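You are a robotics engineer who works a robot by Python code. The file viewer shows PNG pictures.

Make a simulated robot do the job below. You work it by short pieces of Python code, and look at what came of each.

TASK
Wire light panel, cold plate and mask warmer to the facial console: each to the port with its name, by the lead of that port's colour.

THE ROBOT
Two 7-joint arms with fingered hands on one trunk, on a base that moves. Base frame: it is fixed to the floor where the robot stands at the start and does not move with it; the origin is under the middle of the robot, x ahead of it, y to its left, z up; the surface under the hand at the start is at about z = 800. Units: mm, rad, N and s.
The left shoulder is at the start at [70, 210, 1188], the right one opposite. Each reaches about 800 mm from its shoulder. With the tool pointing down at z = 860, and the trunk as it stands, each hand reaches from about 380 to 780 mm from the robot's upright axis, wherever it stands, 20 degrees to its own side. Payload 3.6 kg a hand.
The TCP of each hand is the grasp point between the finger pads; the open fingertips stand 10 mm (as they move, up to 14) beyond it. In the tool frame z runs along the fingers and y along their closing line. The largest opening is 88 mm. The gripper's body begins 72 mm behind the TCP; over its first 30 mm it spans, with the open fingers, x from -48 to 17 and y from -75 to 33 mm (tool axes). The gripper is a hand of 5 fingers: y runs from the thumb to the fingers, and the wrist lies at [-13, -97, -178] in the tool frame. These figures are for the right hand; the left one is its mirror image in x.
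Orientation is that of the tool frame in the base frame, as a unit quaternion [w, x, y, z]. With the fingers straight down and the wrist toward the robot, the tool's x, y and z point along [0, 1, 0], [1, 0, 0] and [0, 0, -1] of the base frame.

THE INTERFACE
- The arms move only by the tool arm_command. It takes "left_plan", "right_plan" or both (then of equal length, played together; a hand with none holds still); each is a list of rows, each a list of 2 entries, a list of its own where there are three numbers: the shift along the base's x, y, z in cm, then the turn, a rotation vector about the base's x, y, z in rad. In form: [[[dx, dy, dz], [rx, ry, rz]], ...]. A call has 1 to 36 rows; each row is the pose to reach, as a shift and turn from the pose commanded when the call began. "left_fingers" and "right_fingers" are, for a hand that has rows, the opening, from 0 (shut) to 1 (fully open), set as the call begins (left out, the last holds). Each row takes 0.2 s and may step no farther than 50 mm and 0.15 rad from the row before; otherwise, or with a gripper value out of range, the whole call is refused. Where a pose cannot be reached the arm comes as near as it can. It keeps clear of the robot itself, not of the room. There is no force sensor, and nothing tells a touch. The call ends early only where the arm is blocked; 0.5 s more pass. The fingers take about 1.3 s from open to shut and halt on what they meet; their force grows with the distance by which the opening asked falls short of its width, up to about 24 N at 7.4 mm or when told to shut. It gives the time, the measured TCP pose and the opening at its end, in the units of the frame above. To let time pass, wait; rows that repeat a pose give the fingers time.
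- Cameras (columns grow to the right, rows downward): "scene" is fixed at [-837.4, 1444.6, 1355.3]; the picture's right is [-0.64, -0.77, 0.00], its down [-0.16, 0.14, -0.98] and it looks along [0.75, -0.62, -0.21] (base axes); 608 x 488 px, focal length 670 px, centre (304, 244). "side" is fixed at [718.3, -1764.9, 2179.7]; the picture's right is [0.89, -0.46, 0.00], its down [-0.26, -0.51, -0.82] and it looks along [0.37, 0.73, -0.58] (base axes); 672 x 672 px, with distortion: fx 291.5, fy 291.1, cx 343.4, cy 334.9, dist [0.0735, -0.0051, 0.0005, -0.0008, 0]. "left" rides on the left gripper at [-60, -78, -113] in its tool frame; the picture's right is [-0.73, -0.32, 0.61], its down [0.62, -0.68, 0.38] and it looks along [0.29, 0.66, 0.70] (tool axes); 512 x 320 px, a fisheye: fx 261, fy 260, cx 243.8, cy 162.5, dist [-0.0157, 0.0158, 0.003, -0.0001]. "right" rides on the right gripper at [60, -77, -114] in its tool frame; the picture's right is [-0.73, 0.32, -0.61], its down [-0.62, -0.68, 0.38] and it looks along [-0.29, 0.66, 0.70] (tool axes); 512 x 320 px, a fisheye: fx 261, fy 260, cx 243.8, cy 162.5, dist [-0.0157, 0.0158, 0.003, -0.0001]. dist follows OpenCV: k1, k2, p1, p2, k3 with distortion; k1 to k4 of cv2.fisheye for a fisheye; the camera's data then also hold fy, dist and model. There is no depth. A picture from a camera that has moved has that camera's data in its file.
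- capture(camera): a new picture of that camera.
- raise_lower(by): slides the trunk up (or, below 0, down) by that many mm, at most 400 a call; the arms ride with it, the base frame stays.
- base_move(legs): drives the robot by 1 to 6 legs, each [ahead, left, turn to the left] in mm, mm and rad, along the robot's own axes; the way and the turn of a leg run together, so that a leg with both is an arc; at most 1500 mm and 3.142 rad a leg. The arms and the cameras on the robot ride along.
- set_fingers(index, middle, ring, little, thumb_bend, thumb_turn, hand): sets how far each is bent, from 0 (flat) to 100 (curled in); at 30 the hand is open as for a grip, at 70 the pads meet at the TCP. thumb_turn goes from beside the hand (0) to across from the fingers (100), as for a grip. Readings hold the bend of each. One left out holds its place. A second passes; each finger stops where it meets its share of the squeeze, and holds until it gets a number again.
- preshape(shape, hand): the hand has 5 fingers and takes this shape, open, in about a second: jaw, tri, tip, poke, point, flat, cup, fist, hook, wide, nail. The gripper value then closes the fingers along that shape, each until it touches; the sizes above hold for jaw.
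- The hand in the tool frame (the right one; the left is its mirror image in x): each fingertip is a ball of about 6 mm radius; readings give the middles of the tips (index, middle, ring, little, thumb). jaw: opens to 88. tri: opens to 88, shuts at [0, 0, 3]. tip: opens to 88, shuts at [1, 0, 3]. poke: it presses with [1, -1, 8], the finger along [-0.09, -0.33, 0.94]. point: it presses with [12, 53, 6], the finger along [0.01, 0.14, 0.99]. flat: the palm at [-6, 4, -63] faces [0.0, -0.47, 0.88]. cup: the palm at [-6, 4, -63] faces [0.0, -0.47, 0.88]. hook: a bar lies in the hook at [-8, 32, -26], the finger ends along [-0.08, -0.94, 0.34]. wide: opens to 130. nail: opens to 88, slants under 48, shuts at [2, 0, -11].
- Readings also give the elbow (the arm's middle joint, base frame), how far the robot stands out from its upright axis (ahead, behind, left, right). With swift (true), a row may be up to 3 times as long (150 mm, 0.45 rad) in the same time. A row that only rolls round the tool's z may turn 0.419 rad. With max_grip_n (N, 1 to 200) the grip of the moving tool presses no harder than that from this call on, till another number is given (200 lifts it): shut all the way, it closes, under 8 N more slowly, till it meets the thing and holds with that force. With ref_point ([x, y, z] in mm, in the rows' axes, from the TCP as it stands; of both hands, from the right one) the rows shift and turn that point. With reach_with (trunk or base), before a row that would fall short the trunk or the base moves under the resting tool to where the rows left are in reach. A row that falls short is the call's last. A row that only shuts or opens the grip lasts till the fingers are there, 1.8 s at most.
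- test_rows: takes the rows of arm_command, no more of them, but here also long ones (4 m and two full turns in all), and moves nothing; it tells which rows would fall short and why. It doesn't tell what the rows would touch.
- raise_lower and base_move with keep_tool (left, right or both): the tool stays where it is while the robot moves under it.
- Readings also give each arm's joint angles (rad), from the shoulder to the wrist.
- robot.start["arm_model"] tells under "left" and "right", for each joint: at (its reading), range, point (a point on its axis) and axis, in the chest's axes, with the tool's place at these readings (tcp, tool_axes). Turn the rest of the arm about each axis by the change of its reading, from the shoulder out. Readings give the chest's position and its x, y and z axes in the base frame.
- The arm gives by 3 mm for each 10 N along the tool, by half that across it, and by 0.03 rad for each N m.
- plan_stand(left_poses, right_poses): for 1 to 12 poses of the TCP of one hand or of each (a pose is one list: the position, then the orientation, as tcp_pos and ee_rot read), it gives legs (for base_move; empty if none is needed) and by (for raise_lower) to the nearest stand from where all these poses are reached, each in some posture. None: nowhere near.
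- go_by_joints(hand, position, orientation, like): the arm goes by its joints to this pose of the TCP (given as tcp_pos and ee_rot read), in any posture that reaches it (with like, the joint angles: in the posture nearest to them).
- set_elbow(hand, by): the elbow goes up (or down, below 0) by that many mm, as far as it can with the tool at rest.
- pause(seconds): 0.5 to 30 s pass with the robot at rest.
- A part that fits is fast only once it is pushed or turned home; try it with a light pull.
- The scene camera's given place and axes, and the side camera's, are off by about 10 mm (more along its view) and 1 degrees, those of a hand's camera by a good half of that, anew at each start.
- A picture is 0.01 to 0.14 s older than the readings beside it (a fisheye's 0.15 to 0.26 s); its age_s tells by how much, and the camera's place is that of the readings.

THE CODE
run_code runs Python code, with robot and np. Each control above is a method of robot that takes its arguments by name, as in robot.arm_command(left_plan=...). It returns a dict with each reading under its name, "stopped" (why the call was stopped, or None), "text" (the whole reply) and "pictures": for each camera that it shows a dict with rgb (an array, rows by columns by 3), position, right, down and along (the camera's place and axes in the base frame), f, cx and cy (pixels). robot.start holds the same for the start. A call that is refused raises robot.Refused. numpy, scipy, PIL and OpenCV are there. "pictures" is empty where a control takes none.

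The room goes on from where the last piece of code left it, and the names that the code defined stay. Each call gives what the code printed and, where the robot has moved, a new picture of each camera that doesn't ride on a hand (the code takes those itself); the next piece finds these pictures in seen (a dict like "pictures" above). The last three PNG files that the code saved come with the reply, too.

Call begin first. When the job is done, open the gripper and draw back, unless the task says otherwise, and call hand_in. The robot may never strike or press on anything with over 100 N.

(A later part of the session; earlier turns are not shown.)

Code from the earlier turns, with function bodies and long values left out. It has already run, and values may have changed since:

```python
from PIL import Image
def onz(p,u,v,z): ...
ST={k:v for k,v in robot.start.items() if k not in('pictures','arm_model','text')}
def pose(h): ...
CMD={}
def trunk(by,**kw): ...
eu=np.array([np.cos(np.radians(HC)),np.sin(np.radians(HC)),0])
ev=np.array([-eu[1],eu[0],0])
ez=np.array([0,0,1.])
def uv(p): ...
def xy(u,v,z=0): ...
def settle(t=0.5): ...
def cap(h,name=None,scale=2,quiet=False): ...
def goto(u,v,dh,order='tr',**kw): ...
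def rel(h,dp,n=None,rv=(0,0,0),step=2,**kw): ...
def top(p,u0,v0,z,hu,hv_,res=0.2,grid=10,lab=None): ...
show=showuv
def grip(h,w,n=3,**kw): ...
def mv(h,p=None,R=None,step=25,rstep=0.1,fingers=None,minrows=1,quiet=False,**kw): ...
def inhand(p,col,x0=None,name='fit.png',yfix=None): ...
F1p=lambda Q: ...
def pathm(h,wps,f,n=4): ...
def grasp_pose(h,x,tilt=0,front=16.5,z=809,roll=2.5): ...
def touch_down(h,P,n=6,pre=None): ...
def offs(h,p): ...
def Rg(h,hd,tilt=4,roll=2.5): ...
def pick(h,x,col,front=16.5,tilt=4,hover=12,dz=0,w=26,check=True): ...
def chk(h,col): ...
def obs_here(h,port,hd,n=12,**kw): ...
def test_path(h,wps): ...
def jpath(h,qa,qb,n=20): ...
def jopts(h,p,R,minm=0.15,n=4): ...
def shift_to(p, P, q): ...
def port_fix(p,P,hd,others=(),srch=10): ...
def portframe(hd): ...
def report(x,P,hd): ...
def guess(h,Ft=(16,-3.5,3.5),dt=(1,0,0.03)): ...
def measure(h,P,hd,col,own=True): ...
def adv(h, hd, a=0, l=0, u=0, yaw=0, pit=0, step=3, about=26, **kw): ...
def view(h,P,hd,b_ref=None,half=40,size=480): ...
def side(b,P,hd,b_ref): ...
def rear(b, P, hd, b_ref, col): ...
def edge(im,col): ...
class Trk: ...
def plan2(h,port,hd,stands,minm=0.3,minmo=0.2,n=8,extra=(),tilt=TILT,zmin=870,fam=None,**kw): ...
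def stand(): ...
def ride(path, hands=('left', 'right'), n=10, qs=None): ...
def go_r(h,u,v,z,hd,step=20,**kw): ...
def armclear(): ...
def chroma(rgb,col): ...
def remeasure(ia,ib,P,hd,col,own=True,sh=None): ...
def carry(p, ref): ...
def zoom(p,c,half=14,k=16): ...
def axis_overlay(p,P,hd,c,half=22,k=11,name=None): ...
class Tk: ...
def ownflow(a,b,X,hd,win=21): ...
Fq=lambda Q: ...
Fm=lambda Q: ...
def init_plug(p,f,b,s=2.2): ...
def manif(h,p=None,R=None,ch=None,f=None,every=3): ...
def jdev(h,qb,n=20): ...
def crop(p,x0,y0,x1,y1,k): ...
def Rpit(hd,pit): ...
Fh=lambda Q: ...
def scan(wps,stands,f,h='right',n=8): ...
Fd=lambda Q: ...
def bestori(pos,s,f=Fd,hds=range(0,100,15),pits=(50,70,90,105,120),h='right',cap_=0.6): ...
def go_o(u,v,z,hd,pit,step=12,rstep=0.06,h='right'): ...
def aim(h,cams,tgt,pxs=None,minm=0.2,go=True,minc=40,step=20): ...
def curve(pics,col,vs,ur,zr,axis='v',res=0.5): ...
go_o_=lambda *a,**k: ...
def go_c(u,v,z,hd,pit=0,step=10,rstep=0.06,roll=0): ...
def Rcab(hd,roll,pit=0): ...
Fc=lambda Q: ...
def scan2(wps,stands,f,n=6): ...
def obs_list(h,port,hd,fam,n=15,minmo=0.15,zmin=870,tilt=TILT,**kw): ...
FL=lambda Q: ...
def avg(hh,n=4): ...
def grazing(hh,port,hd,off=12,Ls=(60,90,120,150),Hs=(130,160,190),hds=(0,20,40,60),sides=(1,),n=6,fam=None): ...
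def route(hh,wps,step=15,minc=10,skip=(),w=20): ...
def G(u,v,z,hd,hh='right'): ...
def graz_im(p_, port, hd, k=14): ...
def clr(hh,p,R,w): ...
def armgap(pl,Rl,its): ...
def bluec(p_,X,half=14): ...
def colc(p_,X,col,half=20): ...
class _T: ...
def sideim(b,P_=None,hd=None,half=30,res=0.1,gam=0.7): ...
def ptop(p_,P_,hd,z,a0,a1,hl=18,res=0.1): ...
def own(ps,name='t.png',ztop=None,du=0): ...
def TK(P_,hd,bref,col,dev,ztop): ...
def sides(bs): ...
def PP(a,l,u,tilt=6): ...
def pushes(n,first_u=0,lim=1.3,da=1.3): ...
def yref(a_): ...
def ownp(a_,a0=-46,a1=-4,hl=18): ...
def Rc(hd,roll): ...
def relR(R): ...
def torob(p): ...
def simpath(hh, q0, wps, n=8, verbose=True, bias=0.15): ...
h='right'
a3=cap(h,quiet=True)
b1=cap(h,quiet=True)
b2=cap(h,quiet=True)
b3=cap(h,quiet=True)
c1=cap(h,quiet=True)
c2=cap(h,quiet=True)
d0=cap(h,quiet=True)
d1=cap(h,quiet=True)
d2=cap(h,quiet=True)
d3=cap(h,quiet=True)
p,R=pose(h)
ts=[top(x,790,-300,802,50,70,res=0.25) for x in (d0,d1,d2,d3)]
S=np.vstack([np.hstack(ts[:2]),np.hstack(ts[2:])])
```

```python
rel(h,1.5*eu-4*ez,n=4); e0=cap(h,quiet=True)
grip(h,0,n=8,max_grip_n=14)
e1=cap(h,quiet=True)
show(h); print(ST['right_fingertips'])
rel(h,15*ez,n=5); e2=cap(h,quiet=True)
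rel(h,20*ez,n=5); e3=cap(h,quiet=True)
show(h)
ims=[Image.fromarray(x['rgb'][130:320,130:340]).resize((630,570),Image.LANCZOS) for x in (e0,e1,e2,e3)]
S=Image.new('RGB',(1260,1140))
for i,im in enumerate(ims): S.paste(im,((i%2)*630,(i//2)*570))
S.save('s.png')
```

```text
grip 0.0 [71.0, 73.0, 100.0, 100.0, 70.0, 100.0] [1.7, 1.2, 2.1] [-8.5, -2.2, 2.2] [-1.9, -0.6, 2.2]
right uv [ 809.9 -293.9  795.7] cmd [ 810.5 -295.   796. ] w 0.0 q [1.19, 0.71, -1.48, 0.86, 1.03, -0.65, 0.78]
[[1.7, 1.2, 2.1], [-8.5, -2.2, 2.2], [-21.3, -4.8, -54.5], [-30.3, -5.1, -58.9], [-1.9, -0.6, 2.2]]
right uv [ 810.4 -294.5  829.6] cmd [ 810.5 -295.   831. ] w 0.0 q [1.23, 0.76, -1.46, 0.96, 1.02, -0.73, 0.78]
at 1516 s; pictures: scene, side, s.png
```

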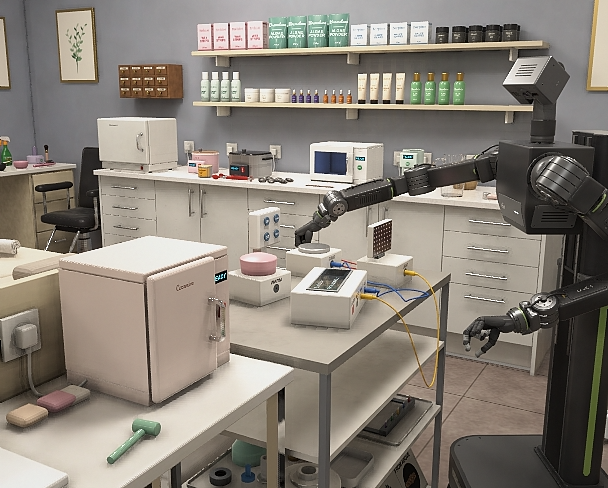

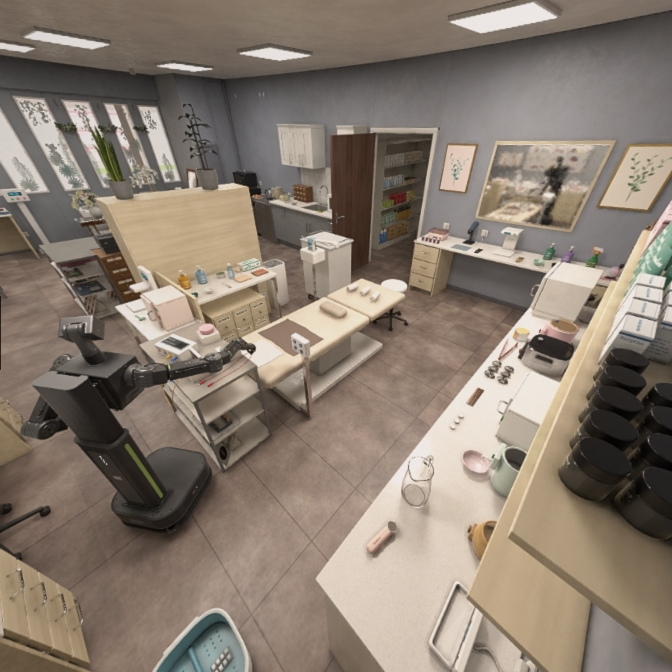

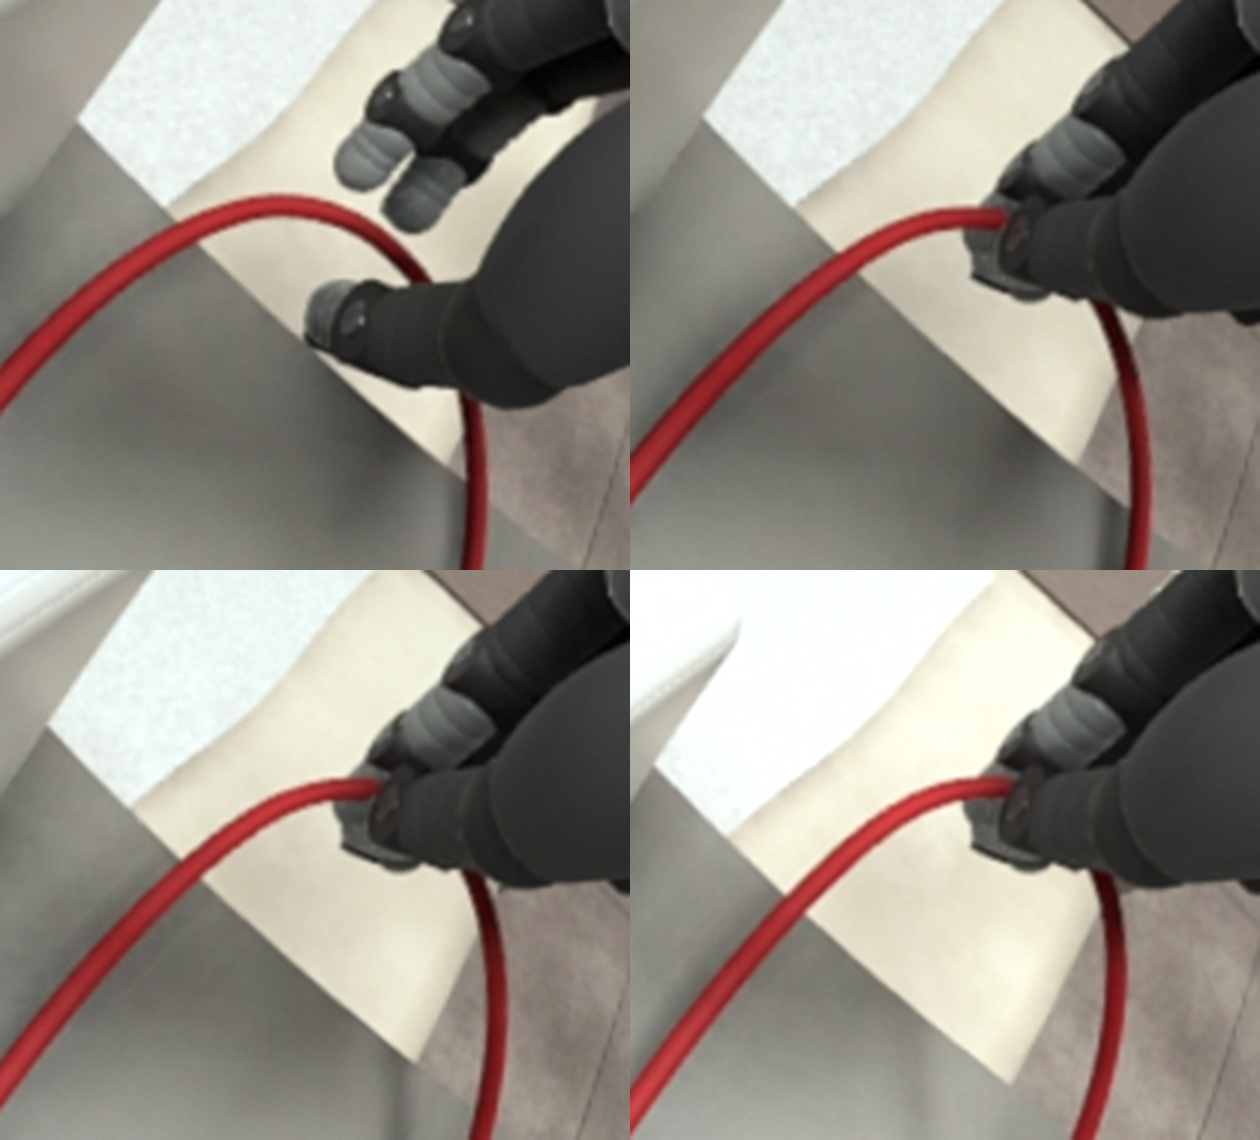

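```python
print(stand(), ST['chest position'], ST['trunk travel left (down, up)'])
q0=np.array(ST['right_joint angles'])
print(Rcab(122,0).round(2), Rg(h,122).round(2))
wps=[(810,-295,830,122,0,0,18.5,-303.6,29.6,1156),
(720,-320,1000,125,0,0,18.5,-303.6,29.6,1156),
(720,-320,1244,125,0,0,18.5,-303.6,29.6,1400),
(690,-315,1345,125,60,0,18.5,-303.6,29.6,1400),
(620,-310,1345,110,60,0,-40,-20,0,1400),
(620,300,1345,110,60,0,-40,590,0,1400),
(700,300,1345,90,55,0,0,700,0,1400),
(700,300,1240,75,40,0,0,880,0,1400),
(560,320,1090,60,20,0,0,880,0,1400),
(450,335,940,45,5,0,0,880,0,1400),
(350,345,825,30,0,0,0,880,0,1400)]
r=simpath(h,q0,wps)
```

```text
[  18.4 -303.7   29.6 1153.3] [131.3, -271.6, 1153.3] [-689.0, 251.0]
[[-0.5  0.8  0. ]
 [ 0.8  0.5  0. ]
 [ 0.   0.  -1. ]] [[-0.5  0.8 -0. ]
 [ 0.8  0.5  0.1]
 [ 0.1  0.  -1. ]]
[720, -320, 1000, 125, 0, 0, 18.5, -303.6, 29.6, 1156] m 0.21 jump 0.16 [1.6, 1.1, -1.5, 1.6, 1.1, -1.2, 0.9] (44.0, 'cold', 16)
[720, -320, 1244, 125, 0, 0, 18.5, -303.6, 29.6, 1400] m 0.21 jump 0.00 [1.6, 1.1, -1.5, 1.6, 1.1, -1.2, 0.9] (157.0, 'plate', 0)
[690, -315, 1345, 125, 60, 0, 18.5, -303.6, 29.6, 1400] m 0.23 jump 0.23 [1.6, 1.3, -1.7, 2.2, -0.3, -1.2, 1.8] (334.0, 'panel', 35)
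[620, -310, 1345, 110, 60, 0, -40, -20, 0, 1400] m 0.26 jump 0.10 [1.5, 1.1, -1.6, 1.9, -0.4, -0.8, 1.8] (331.0, 'panel', 37)
[620, 300, 1345, 110, 60, 0, -40, 590, 0, 1400] m 0.60 jump 0.00 [1.5, 1.1, -1.6, 1.9, -0.4, -0.8, 1.8] (295.0, 'cabinet', 35)
[700, 300, 1345, 90, 55, 0, 0, 700, 0, 1400] m 0.49 jump 0.06 [1.5, 1.0, -1.5, 1.6, -0.1, -0.9, 1.6] (286.0, 'cabinet', 35)
[700, 300, 1240, 75, 40, 0, 0, 880, 0, 1400] m 0.52 jump 0.14 [1.3, 1.0, -1.4, 1.0, 0.1, -0.7, 1.5] (215.0, 'cabinet', 35)
[560, 320, 1090, 60, 20, 0, 0, 880, 0, 1400] m 0.38 jump 0.13 [0.9, 1.2, -1.3, 1.4, 0.3, -1.0, 1.6] (110.0, 'cabinet', 35)
[450, 335, 940, 45, 5, 0, 0, 880, 0, 1400] m 0.34 jump 0.06 [0.6, 1.2, -1.2, 1.4, 0.4, -1.0, 1.9] (50.0, 'cabinet', 35)
[350, 345, 825, 30, 0, 0, 0, 880, 0, 1400] m 0.37 jump 0.06 [0.3, 1.0, -1.2, 1.2, 0.4, -1.0, 2.2] (58.0, 'console', 4)
at 1516 s; pictures: none, as the robot has not moved
```

```python
go_c(800,-305,870,123,step=8)
go_c(720,-322,1000,125,step=10)
show(h)
a=cap(h,'r.png')
s=robot.capture(camera='side')['pictures']['side']['rgb']
Image.fromarray(s[300:440,150:300]).resize((900,840),Image.LANCZOS).save('s.png')
```

```text
right uv [ 800.7 -305.5  870.2] cmd [ 800. -305.  870.] w 0.0 q [1.34, 0.83, -1.53, 1.08, 1.06, -0.88, 0.77]
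right uv [ 721.1 -321.3 1000.3] cmd [ 720. -322. 1000.] w 0.0 q [1.52, 1.1, -1.42, 1.63, 1.07, -1.24, 0.87]
right uv [ 721.1 -321.3 1000.3] cmd [ 720. -322. 1000.] w 0.0 q [1.52, 1.1, -1.42, 1.63, 1.07, -1.24, 0.87]
pic 778 right [ 690.5  -31.9 1106.4]
at 1521 s; pictures: scene, side, r.png, s.png
```

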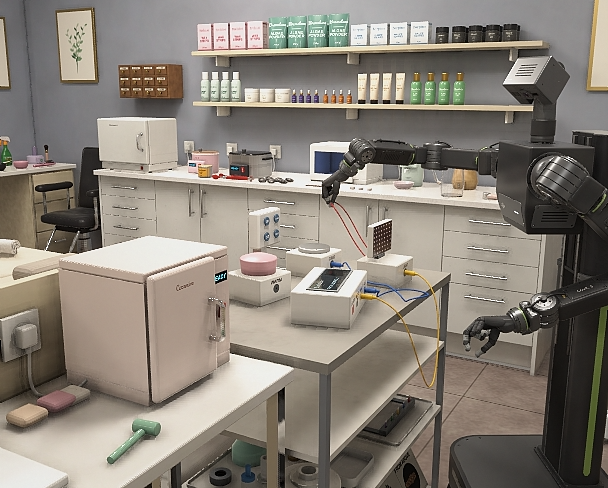

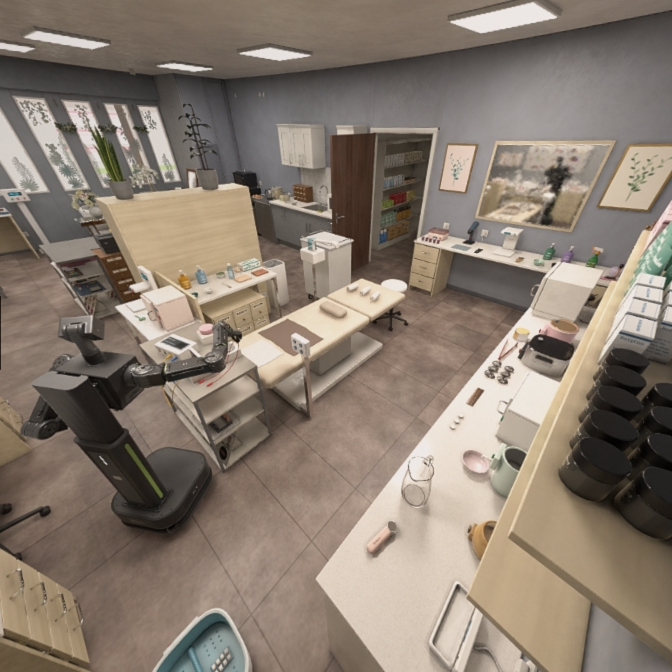

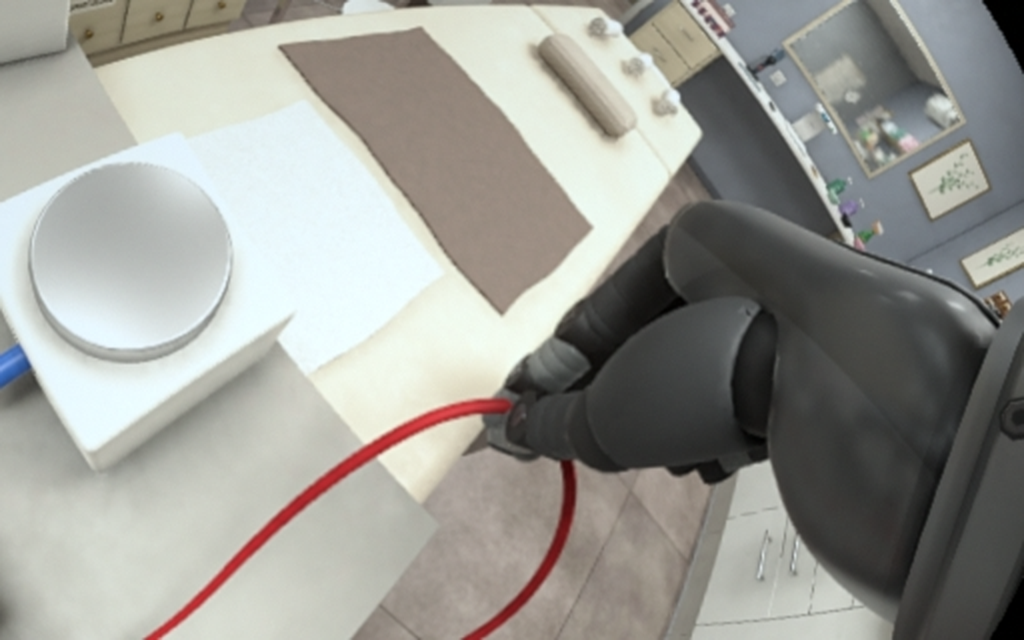

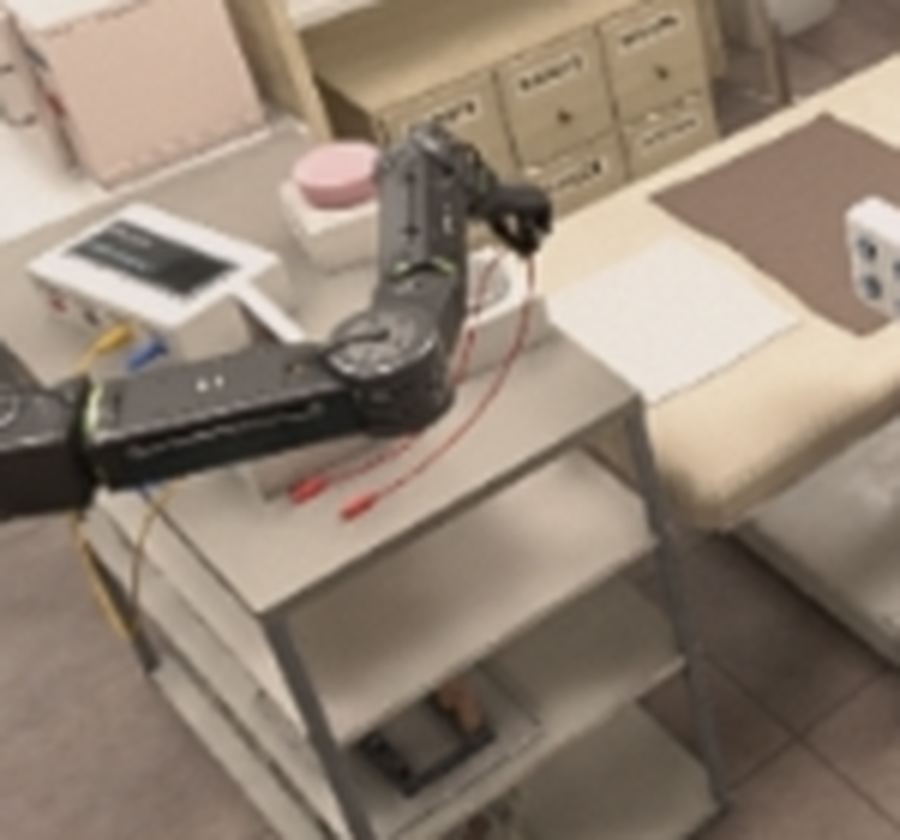

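```python
def sidecrop(box=(130,280,300,440),k=6):
    s=robot.capture(camera='side')['pictures']['side']['rgb']
    return Image.fromarray(s[box[1]:box[3],box[0]:box[2]]).resize(((box[2]-box[0])*k,(box[3]-box[1])*k),Image.LANCZOS)
trunk(80); show(h)
trunk(70); show(h)
trunk(50); show(h)
sidecrop().save('s.png')
print(ST['trunk travel left (down, up)'])
```

```text
trunk None [131.6, -271.5, 1234.1]
right uv [ 721.4 -321.8 1078.3] cmd None w 0.0 q [1.54, 1.1, -1.46, 1.63, 1.08, -1.22, 0.88]
trunk None [132.5, -272.4, 1303.1]
right uv [ 721.2 -321.6 1148.4] cmd None w 0.0 q [1.55, 1.1, -1.46, 1.62, 1.08, -1.22, 0.88]
trunk None [133.2, -273.0, 1352.9]
right uv [ 722.8 -322.3 1199.4] cmd None w 0.0 q [1.55, 1.1, -1.46, 1.62, 1.09, -1.22, 0.87]
[-889.0, 51.0]
at 1526 s; pictures: scene, side, s.png
```

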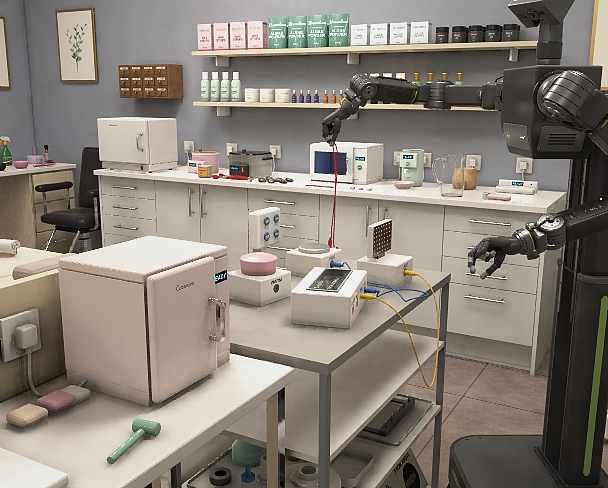

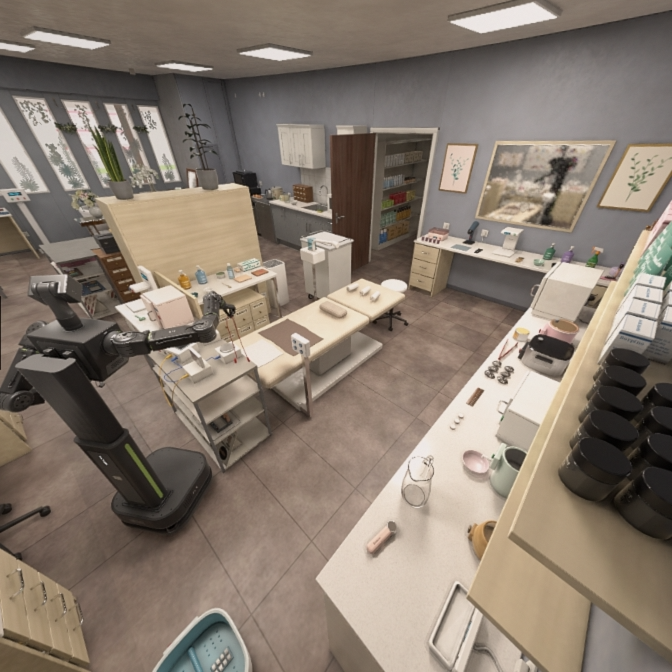

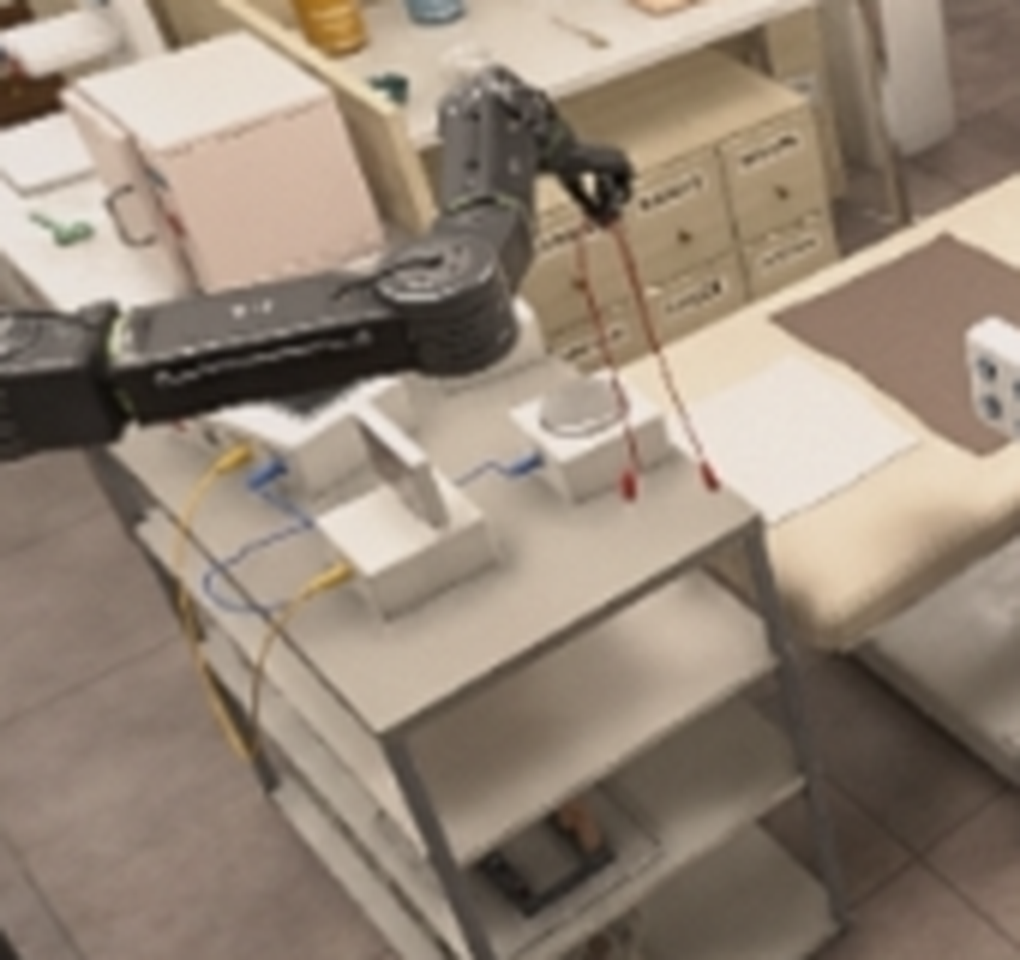

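```python
trunk(47); 
p,R=pose(h); CMD[h]=(p.copy(),R.copy()) if not isinstance(CMD.get(h),list) else [p.copy(),R.copy()]
settle(2)
print(test_path(h,[(xy(705,-318,1295),Rcab(125,30)),(xy(690,-315,1345),Rcab(125,60))]))
go_c(705,-318,1295,125,roll=30,step=6,rstep=0.04)
go_c(690,-315,1345,125,roll=60,step=6,rstep=0.04)
settle(3)
a=cap(h,'r.png')
sidecrop((130,260,300,420)).save('s.png')
```

```text
trunk None [131.4, -270.9, 1400.1]
every row is in reach
right uv [ 705.  -319.9 1296.7] cmd [ 705. -318. 1295.] w 0.0 q [1.46, 1.29, -1.43, 2.05, 0.46, -1.11, 1.31]
right uv [ 691.9 -316.5 1344.6] cmd [ 690. -315. 1345.] w 0.0 q [1.28, 1.34, -1.44, 2.21, -0.3, -1.17, 1.7]
pic 779 right [ 615.3  -67.2 1328.3]
at 1543 s; pictures: scene, side, r.png, s.png
```

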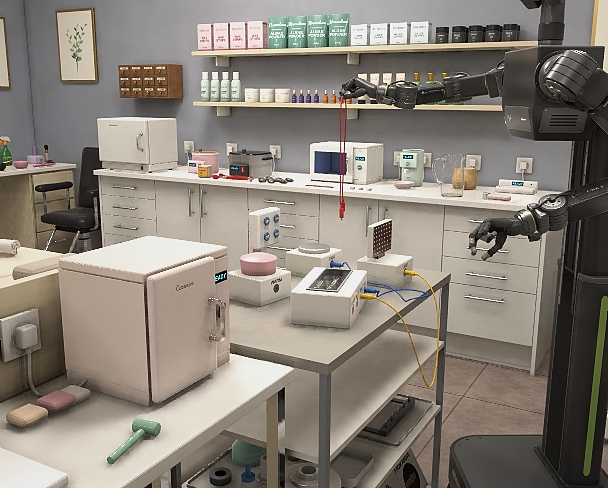

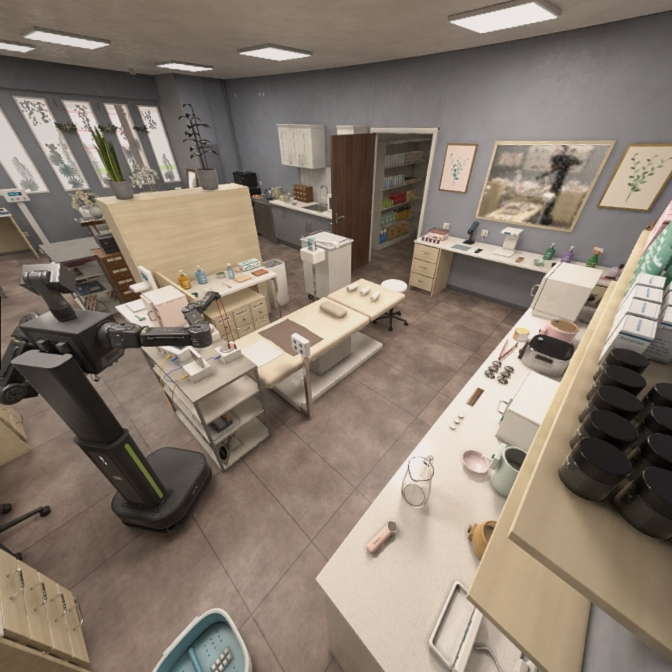

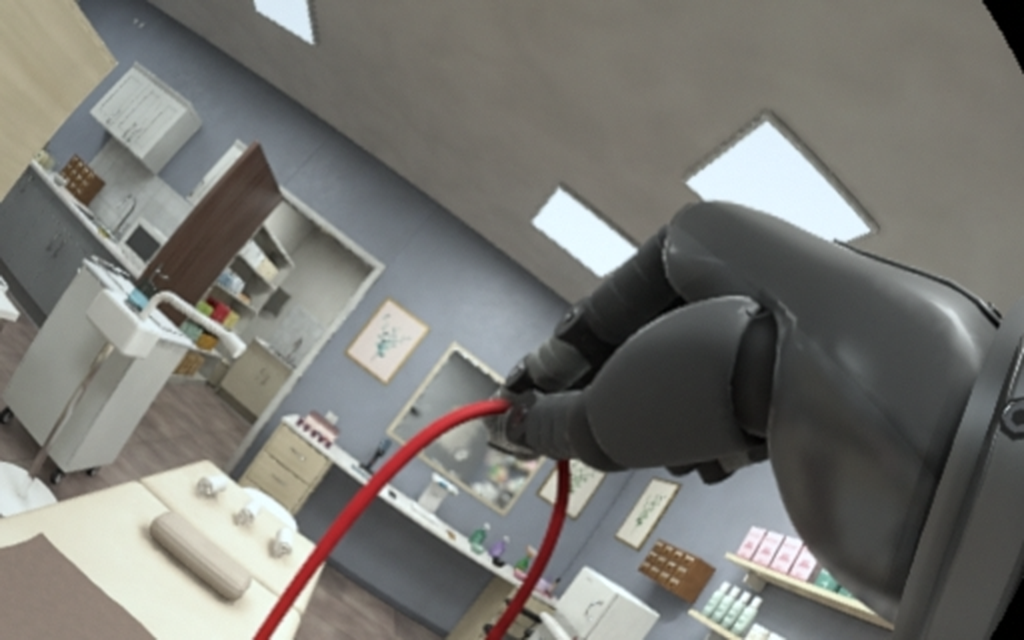

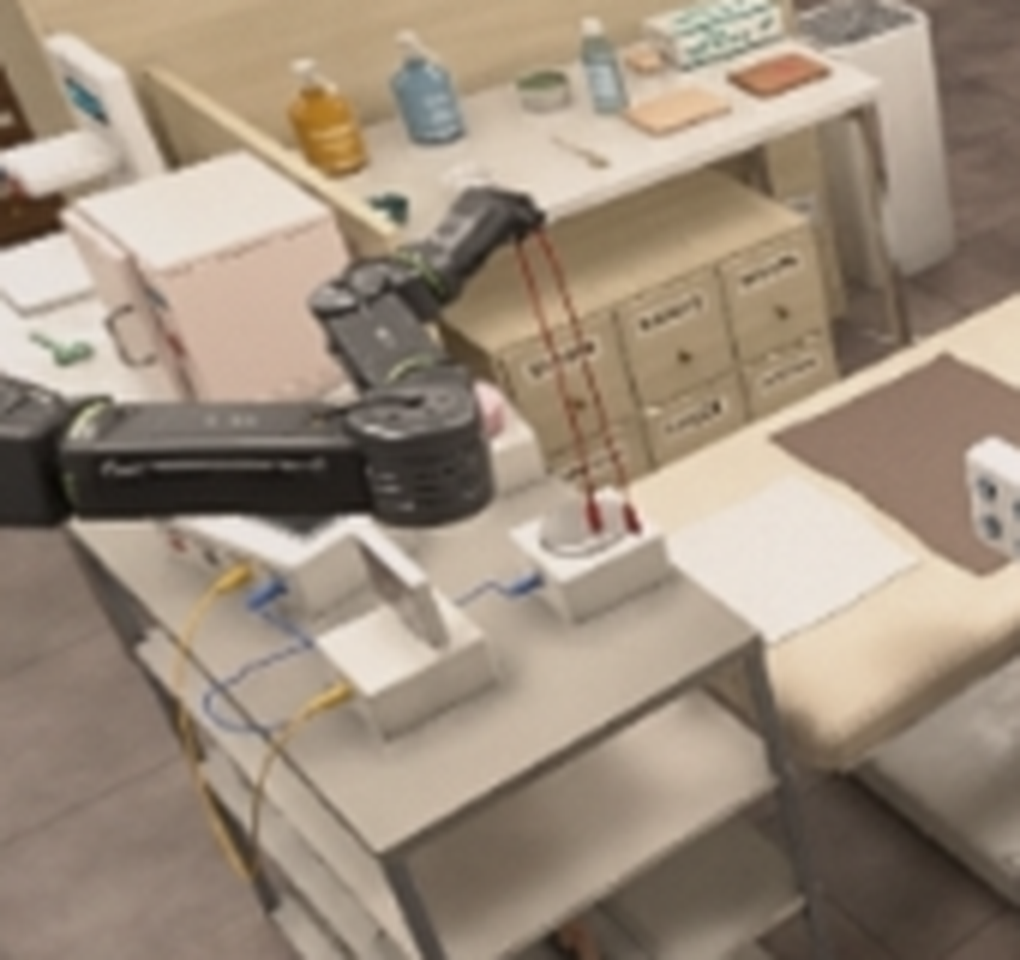

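```python
q0=np.array(ST['right_joint angles'])
r=simpath(h,q0,[(690,-315,1345,125,60,0,18.5,-303.6,29.6,1400),(690,-315,1345,125,60,0,-40,-20,0,1400),(620,-310,1345,110,60,0,-40,-20,0,1400)])
try:
    print(ride([(18.5,-303.6,29.6,1400),(-40,-20,0,1400)],hands=('left',)))
except Exception as e: print('ERR',e)
print(ST['stands out'])
```

```text
[690, -315, 1345, 125, 60, 0, -40, -20, 0, 1400] m 0.37 jump 0.31 [1.2, 0.9, -1.1, 1.4, -0.5, -0.2, 1.8] (334.0, 'panel', 35)
[620, -310, 1345, 110, 60, 0, -40, -20, 0, 1400] m 0.64 jump 0.16 [1.1, 1.1, -1.2, 1.9, -0.3, -0.8, 1.6] (331.0, 'panel', 37)
  to [18.0, -304.0, 30.0, 1400.0] left (256.0, 'table', 0, np.float64(0.0)) tcp [130.  56. 984.]
  to [-40.0, -20.0, 0.0, 1400.0] left (169.0, 'console', 0, np.float64(1.0)) tcp [235. 237. 984.]
None
[587.0, 267.0, 290.0, 571.0]
at 1543 s; pictures: none, as the robot has not moved
```

```python
r=simpath(h,q0,[(690,-315,1345,125,60,0,18.5,-303.6,29.6,1400),(660,-315,1345,115,60,0,18.5,-303.6,29.6,1400),(660,-315,1345,115,60,0,-40,-20,0,1400),(620,-300,1345,110,60,0,-40,-20,0,1400)])
print(test_path(h,[(xy(660,-315,1345),Rcab(115,60))]))
```

```text
[660, -315, 1345, 115, 60, 0, 18.5, -303.6, 29.6, 1400] m 0.01 jump 0.60 [0.6, 1.0, -0.6, 2.3, -0.4, -1.4, 1.3] (330.0, 'panel', 38)
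[660, -315, 1345, 115, 60, 0, -40, -20, 0, 1400] m 0.12 jump 0.22 [0.8, 0.9, -0.7, 1.7, -0.1, -0.5, 1.2] (328.0, 'panel', 38)
[620, -300, 1345, 110, 60, 0, -40, -20, 0, 1400] m 0.64 jump 0.05 [0.8, 0.9, -0.7, 1.9, -0.2, -0.7, 1.2] (328.0, 'panel', 38)
every row is in reach
at 1546 s; pictures: scene, side
```

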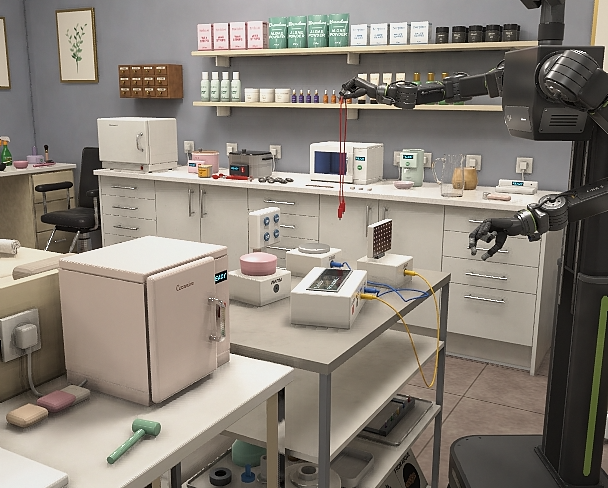

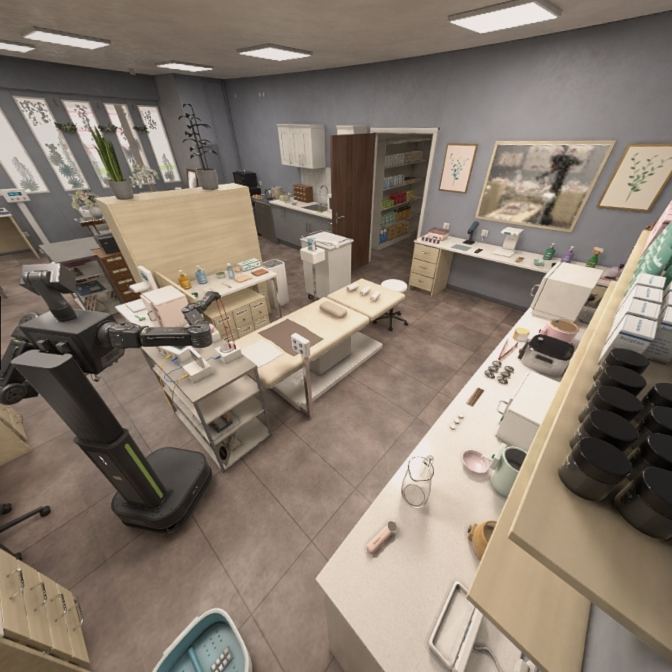

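```python
r=simpath(h,q0,[(690,-315,1345,125,60,0,18.5,-303.6,29.6,1400),(690,-315,1345,125,60,0,-15,-200,29.6,1400),(690,-315,1345,125,60,0,-15,-200,10,1400),(630,-300,1345,110,60,0,-15,-200,10,1400),(630,-300,1345,110,60,0,-30,-20,10,1400),(630,-300,1345,110,60,0,-30,-20,0,1400)])
```

```text
[690, -315, 1345, 125, 60, 0, -15, -200, 29.6, 1400] m 0.30 jump 0.40 [-0.0, 1.6, -0.2, 2.1, -0.4, -0.9, 2.0] (334.0, 'panel', 35)
[690, -315, 1345, 125, 60, 0, -15, -200, 10, 1400] m 0.46 jump 0.54 [0.9, 0.8, -0.8, 1.8, -0.2, -0.7, 1.2] (334.0, 'panel', 35)
[630, -300, 1345, 110, 60, 0, -15, -200, 10, 1400] m 0.20 jump 0.18 [0.8, 0.7, -0.8, 2.1, -0.4, -1.2, 1.2] (322.0, 'panel', 38)
[630, -300, 1345, 110, 60, 0, -30, -20, 10, 1400] m 0.25 jump 0.14 [0.3, 1.0, -0.1, 2.0, -0.1, -0.7, 1.1] (322.0, 'panel', 38)
[630, -300, 1345, 110, 60, 0, -30, -20, 0, 1400] m 0.51 jump 0.09 [0.7, 0.8, -0.6, 1.9, -0.2, -0.7, 1.1] (323.0, 'panel', 38)
at 1546 s; pictures: none, as the robot has not moved
```

```python
def arcleg(u,v,dh):
    s=stand(); th=np.radians(dh-s[2]); a0=np.radians(s[2])
    d=np.array([u-s[0],v-s[1]]); d=np.array([[np.cos(a0),np.sin(a0)],[-np.sin(a0),np.cos(a0)]])@d
    if abs(th)<1e-4: return [d[0],d[1],0]
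    V=np.array([[np.sin(th),-(1-np.cos(th))],[1-np.cos(th),np.sin(th)]])/th
    w=np.linalg.solve(V,d); return [float(w[0]),float(w[1]),float(th)]
leg=arcleg(-10,-20,0); print(leg)
r=robot.base_move(legs=[leg])
ST.update({k:v for k,v in r.items() if k not in('text','pictures')})
print(r['stopped'],stand()); CMD[h]=None; CMD['left']=None
show(h)
```

```text
[45.5431879719103, 284.6611372467897, -0.5167542108212192]
None [  -6.   -18.8   -0.4 1398.2]
Traceback (most recent call last):
  File "code299", line 11, in <module>
    show(h)
    ~~~~^^^
  File "code40", line 23, in showuv
    p,R=pose(h);print(h,'uv',uv(p),'cmd',uv(CMD[h][0]) if h in CMD else None,'w',ST[h+'_width'],'q',np.round(ST[h+'_joint angles'],2).tolist())
                                            ~~~~~~^^^
TypeError: 'NoneType' object is not subscriptable
at 1552 s; pictures: scene, side
```

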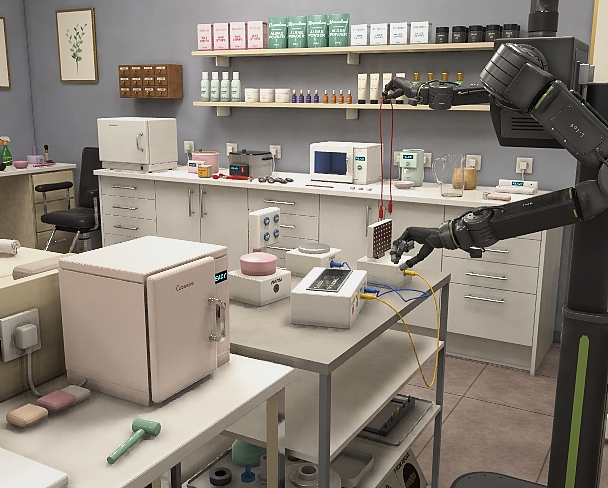

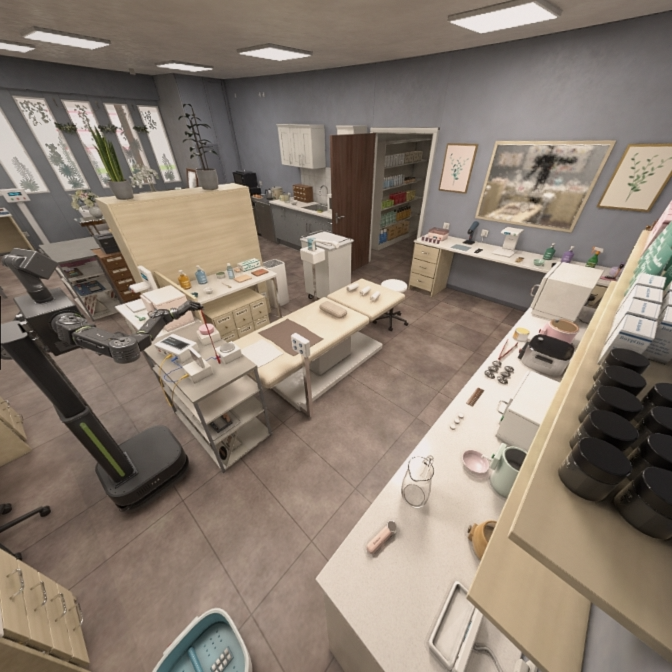

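```python
CMD.pop('left',None); CMD.pop('right',None)
show(h)
print(test_path(h,[(xy(630,-320,1350),Rcab(103,60))]))
go_c(630,-320,1350,103,roll=60,step=6,rstep=0.04)
settle(2)
print(ride([(-6,-19,0,1400),(-6,600,0,1400)]))
```

```text
right uv [ 565.3 -363.5 1346.4] cmd None w 0.0 q [1.28, 1.34, -1.43, 2.21, -0.3, -1.17, 1.7]
every row is in reach
right uv [ 629.5 -320.9 1349.4] cmd [ 630. -320. 1350.] w 0.0 q [1.3, 1.15, -1.4, 1.98, -0.29, -0.98, 1.68]
  to [-6.0, -19.0, 0.0, 1400.0] left (140.0, 'console', 0, np.float64(0.0)) tcp [269. 238. 984.]
  to [-6.0, -19.0, 0.0, 1400.0] right (333.0, 'panel', 37, np.float64(0.0)) tcp [ 629. -321. 1351.]
  to [-6.0, 600.0, 0.0, 1400.0] left (142.0, 'console', 0, np.float64(0.0)) tcp [269. 857. 984.]
  to [-6.0, 600.0, 0.0, 1400.0] right (292.0, 'cabinet', 35, np.float64(1.0)) tcp [ 629.  298. 1351.]
None
at 1561 s; pictures: scene, side
```

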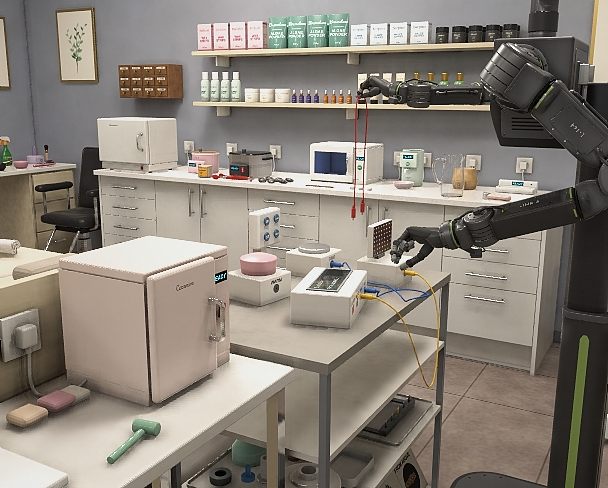

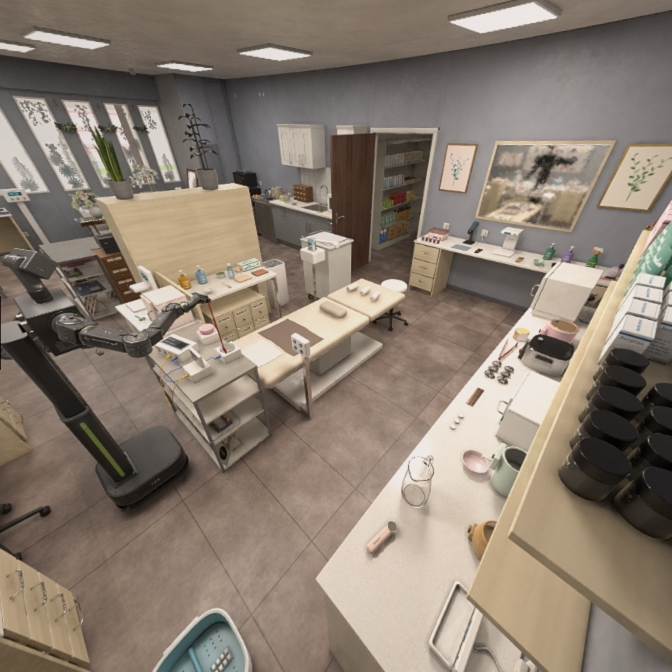

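```python
goto(-6,590,0)
show(h); settle(3)
print(stand())
sidecrop((100,250,270,410)).save('s.png')
```

```text
base None [-223.5, 553.0, 0.358]
 at uv [ -5.3 596.4] dh -0.9881109343165306
right uv [ 627.3  287.7 1349.9] cmd None w 0.0 q [1.3, 1.15, -1.4, 1.99, -0.29, -0.99, 1.68]
[  -5.3  595.9   -1.  1399.3]
at 1571 s; pictures: scene, side, s.png
```

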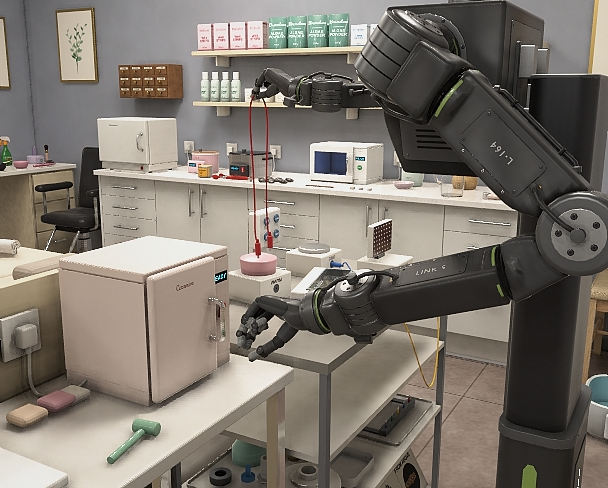

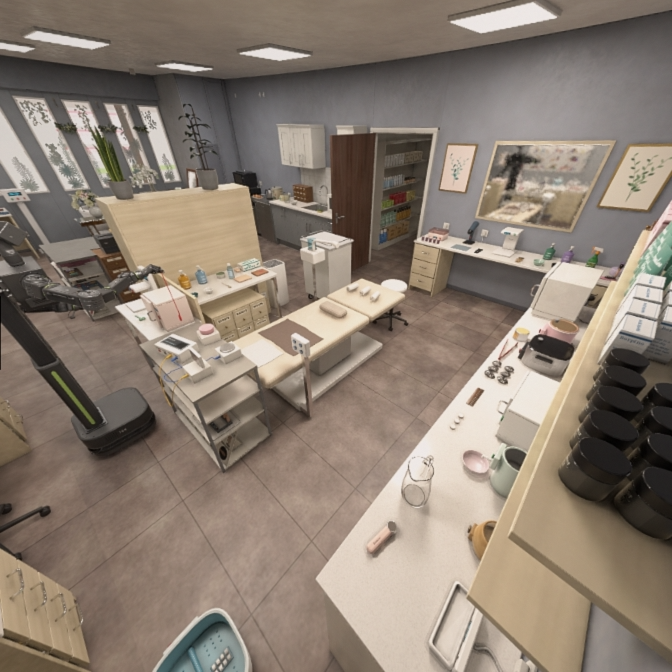

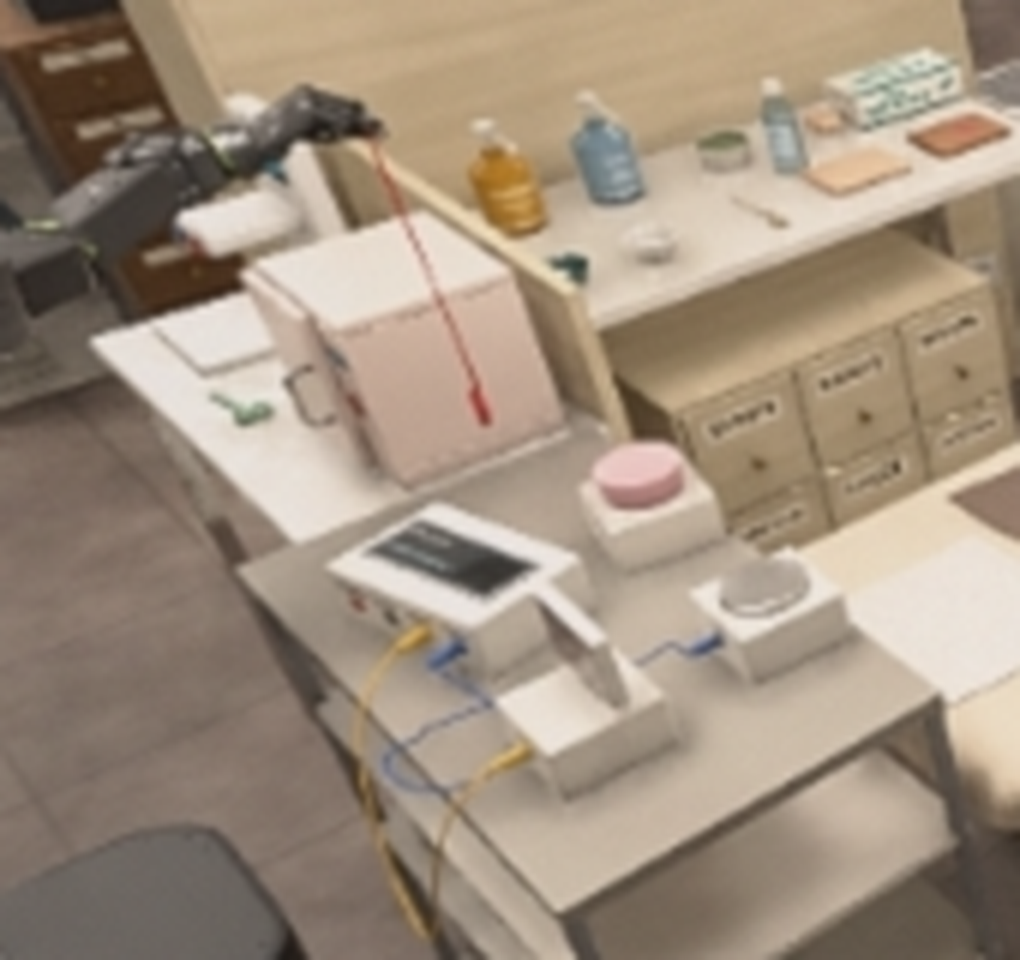

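```python
sp=robot.capture(camera='side')['pictures']['side']
Image.fromarray(sp['rgb'][300:560,0:220]).resize((880,1040),Image.LANCZOS).save('s.png')
for px in [(25,452),(0,467),(46,511),(75,432),(100,453),(150,420),(128,392)]:
    try: print(px,np.round(uv(onz(sp,px[0],px[1],0))))
    except Exception as e: print('E',e)
q0=np.array(ST['right_joint angles'])
for su,sv in [(-60,700),(-100,760),(-150,700)]:
    print('stand',su,sv)
    r=simpath(h,q0,[(627,288,1350,103,60,0,-5,596,-1,1400),(627,300,1350,100,60,0,su,sv,0,1400),
    (627,300,1240,100,45,0,su,sv,0,1400),
    (660,305,1205,100,42,0,su,sv,0,1400),(570,315,1165,97,35,0,su,sv,0,1400),(470,325,1080,92,25,0,su,sv,0,1400),(370,335,960,85,10,0,su,sv,0,1400),(290,345,830,75,0,0,su,sv,0,1400)])
```

```text
(25, 452) [-510.  956.    0.]
(0, 467) [-641.  928.    0.]
(46, 511) [-506.  276.    0.]
(75, 432) [-228.  895.    0.]
(100, 453) [-162.  509.    0.]
(150, 420) [207. 558.   0.]
(128, 392) [ 209. 1079.    0.]
stand -60 700
[627, 300, 1350, 100, 60, 0, -60, 700, 0, 1400] m 0.48 jump 0.08 [1.2, 1.1, -1.2, 1.6, -0.3, -0.7, 1.7] (288.0, 'cabinet', 35)
[627, 300, 1240, 100, 45, 0, -60, 700, 0, 1400] m 0.74 jump 0.04 [1.1, 1.1, -1.3, 1.6, -0.1, -0.6, 1.6] (221.0, 'cabinet', 35)
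[660, 305, 1205, 100, 42, 0, -60, 700, 0, 1400] m 0.79 jump 0.04 [1.1, 1.0, -1.3, 1.3, -0.1, -0.6, 1.5] (193.0, 'cabinet', 35)
[570, 315, 1165, 97, 35, 0, -60, 700, 0, 1400] m 0.62 jump 0.07 [1.0, 1.2, -1.3, 1.7, -0.0, -0.8, 1.6] (179.0, 'cabinet', 35)
[470, 325, 1080, 92, 25, 0, -60, 700, 0, 1400] m 0.43 jump 0.06 [0.9, 1.3, -1.5, 1.9, -0.1, -1.0, 1.8] (170.0, 'cabinet', 0)
[370, 335, 960, 85, 10, 0, -60, 700, 0, 1400] m 0.36 jump 0.04 [0.8, 1.2, -1.7, 1.9, -0.1, -1.1, 2.0] (102.0, 'console', 8)
[290, 345, 830, 75, 0, 0, -60, 700, 0, 1400] m 0.35 jump 0.08 [0.5, 1.0, -1.6, 1.6, -0.1, -1.0, 2.2] (85.0, 'console', 20)
stand -100 760
[627, 300, 1350, 100, 60, 0, -100, 760, 0, 1400] m 0.51 jump 0.14 [1.2, 1.1, -1.2, 1.3, -0.4, -0.4, 1.8] (288.0, 'cabinet', 35)
[627, 300, 1240, 100, 45, 0, -100, 760, 0, 1400] m 0.99 jump 0.07 [1.1, 1.0, -1.2, 1.2, -0.1, -0.4, 1.5] (221.0, 'cabinet', 35)
[660, 305, 1205, 100, 42, 0, -100, 760, 0, 1400] m 0.87 jump 0.05 [1.2, 0.8, -1.2, 0.9, -0.0, -0.3, 1.4] (193.0, 'cabinet', 35)
[570, 315, 1165, 97, 35, 0, -100, 760, 0, 1400] m 0.86 jump 0.11 [1.0, 1.1, -1.2, 1.4, 0.1, -0.6, 1.4] (179.0, 'cabinet', 35)
[470, 325, 1080, 92, 25, 0, -100, 760, 0, 1400] m 0.66 jump 0.07 [0.7, 1.2, -1.2, 1.7, 0.0, -0.8, 1.6] (170.0, 'cabinet', 0)
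[370, 335, 960, 85, 10, 0, -100, 760, 0, 1400] m 0.59 jump 0.04 [0.5, 1.2, -1.3, 1.7, 0.0, -0.8, 1.7] (102.0, 'console', 8)
[290, 345, 830, 75, 0, 0, -100, 760, 0, 1400] m 0.58 jump 0.07 [0.4, 1.0, -1.3, 1.5, -0.0, -0.8, 2.0] (85.0, 'console', 20)
stand -150 700
[627, 300, 1350, 100, 60, 0, -150, 700, 0, 1400] m 0.50 jump 0.17 [1.3, 0.8, -1.3, 1.1, -0.4, -0.5, 1.8] (288.0, 'cabinet', 35)
[627, 300, 1240, 100, 45, 0, -150, 700, 0, 1400] m 0.94 jump 0.07 [1.2, 0.8, -1.3, 1.0, -0.1, -0.4, 1.5] (221.0, 'cabinet', 35)
[660, 305, 1205, 100, 42, 0, -150, 700, 0, 1400] m 0.55 jump 0.09 [1.3, 0.5, -1.3, 0.6, -0.1, -0.2, 1.4] (193.0, 'cabinet', 35)
[570, 315, 1165, 97, 35, 0, -150, 700, 0, 1400] m 0.69 jump 0.18 [1.1, 0.9, -1.3, 1.3, 0.1, -0.6, 1.4] (179.0, 'cabinet', 35)
[470, 325, 1080, 92, 25, 0, -150, 700, 0, 1400] m 0.55 jump 0.07 [1.0, 1.0, -1.4, 1.6, 0.1, -0.9, 1.6] (170.0, 'cabinet', 0)
[370, 335, 960, 85, 10, 0, -150, 700, 0, 1400] m 0.47 jump 0.04 [0.8, 1.0, -1.5, 1.6, 0.1, -0.9, 1.7] (102.0, 'console', 8)
[290, 345, 830, 75, 0, 0, -150, 700, 0, 1400] m 0.46 jump 0.06 [0.6, 0.9, -1.4, 1.4, 0.1, -0.9, 1.9] (85.0, 'console', 20)
at 1574 s; pictures: s.png
```

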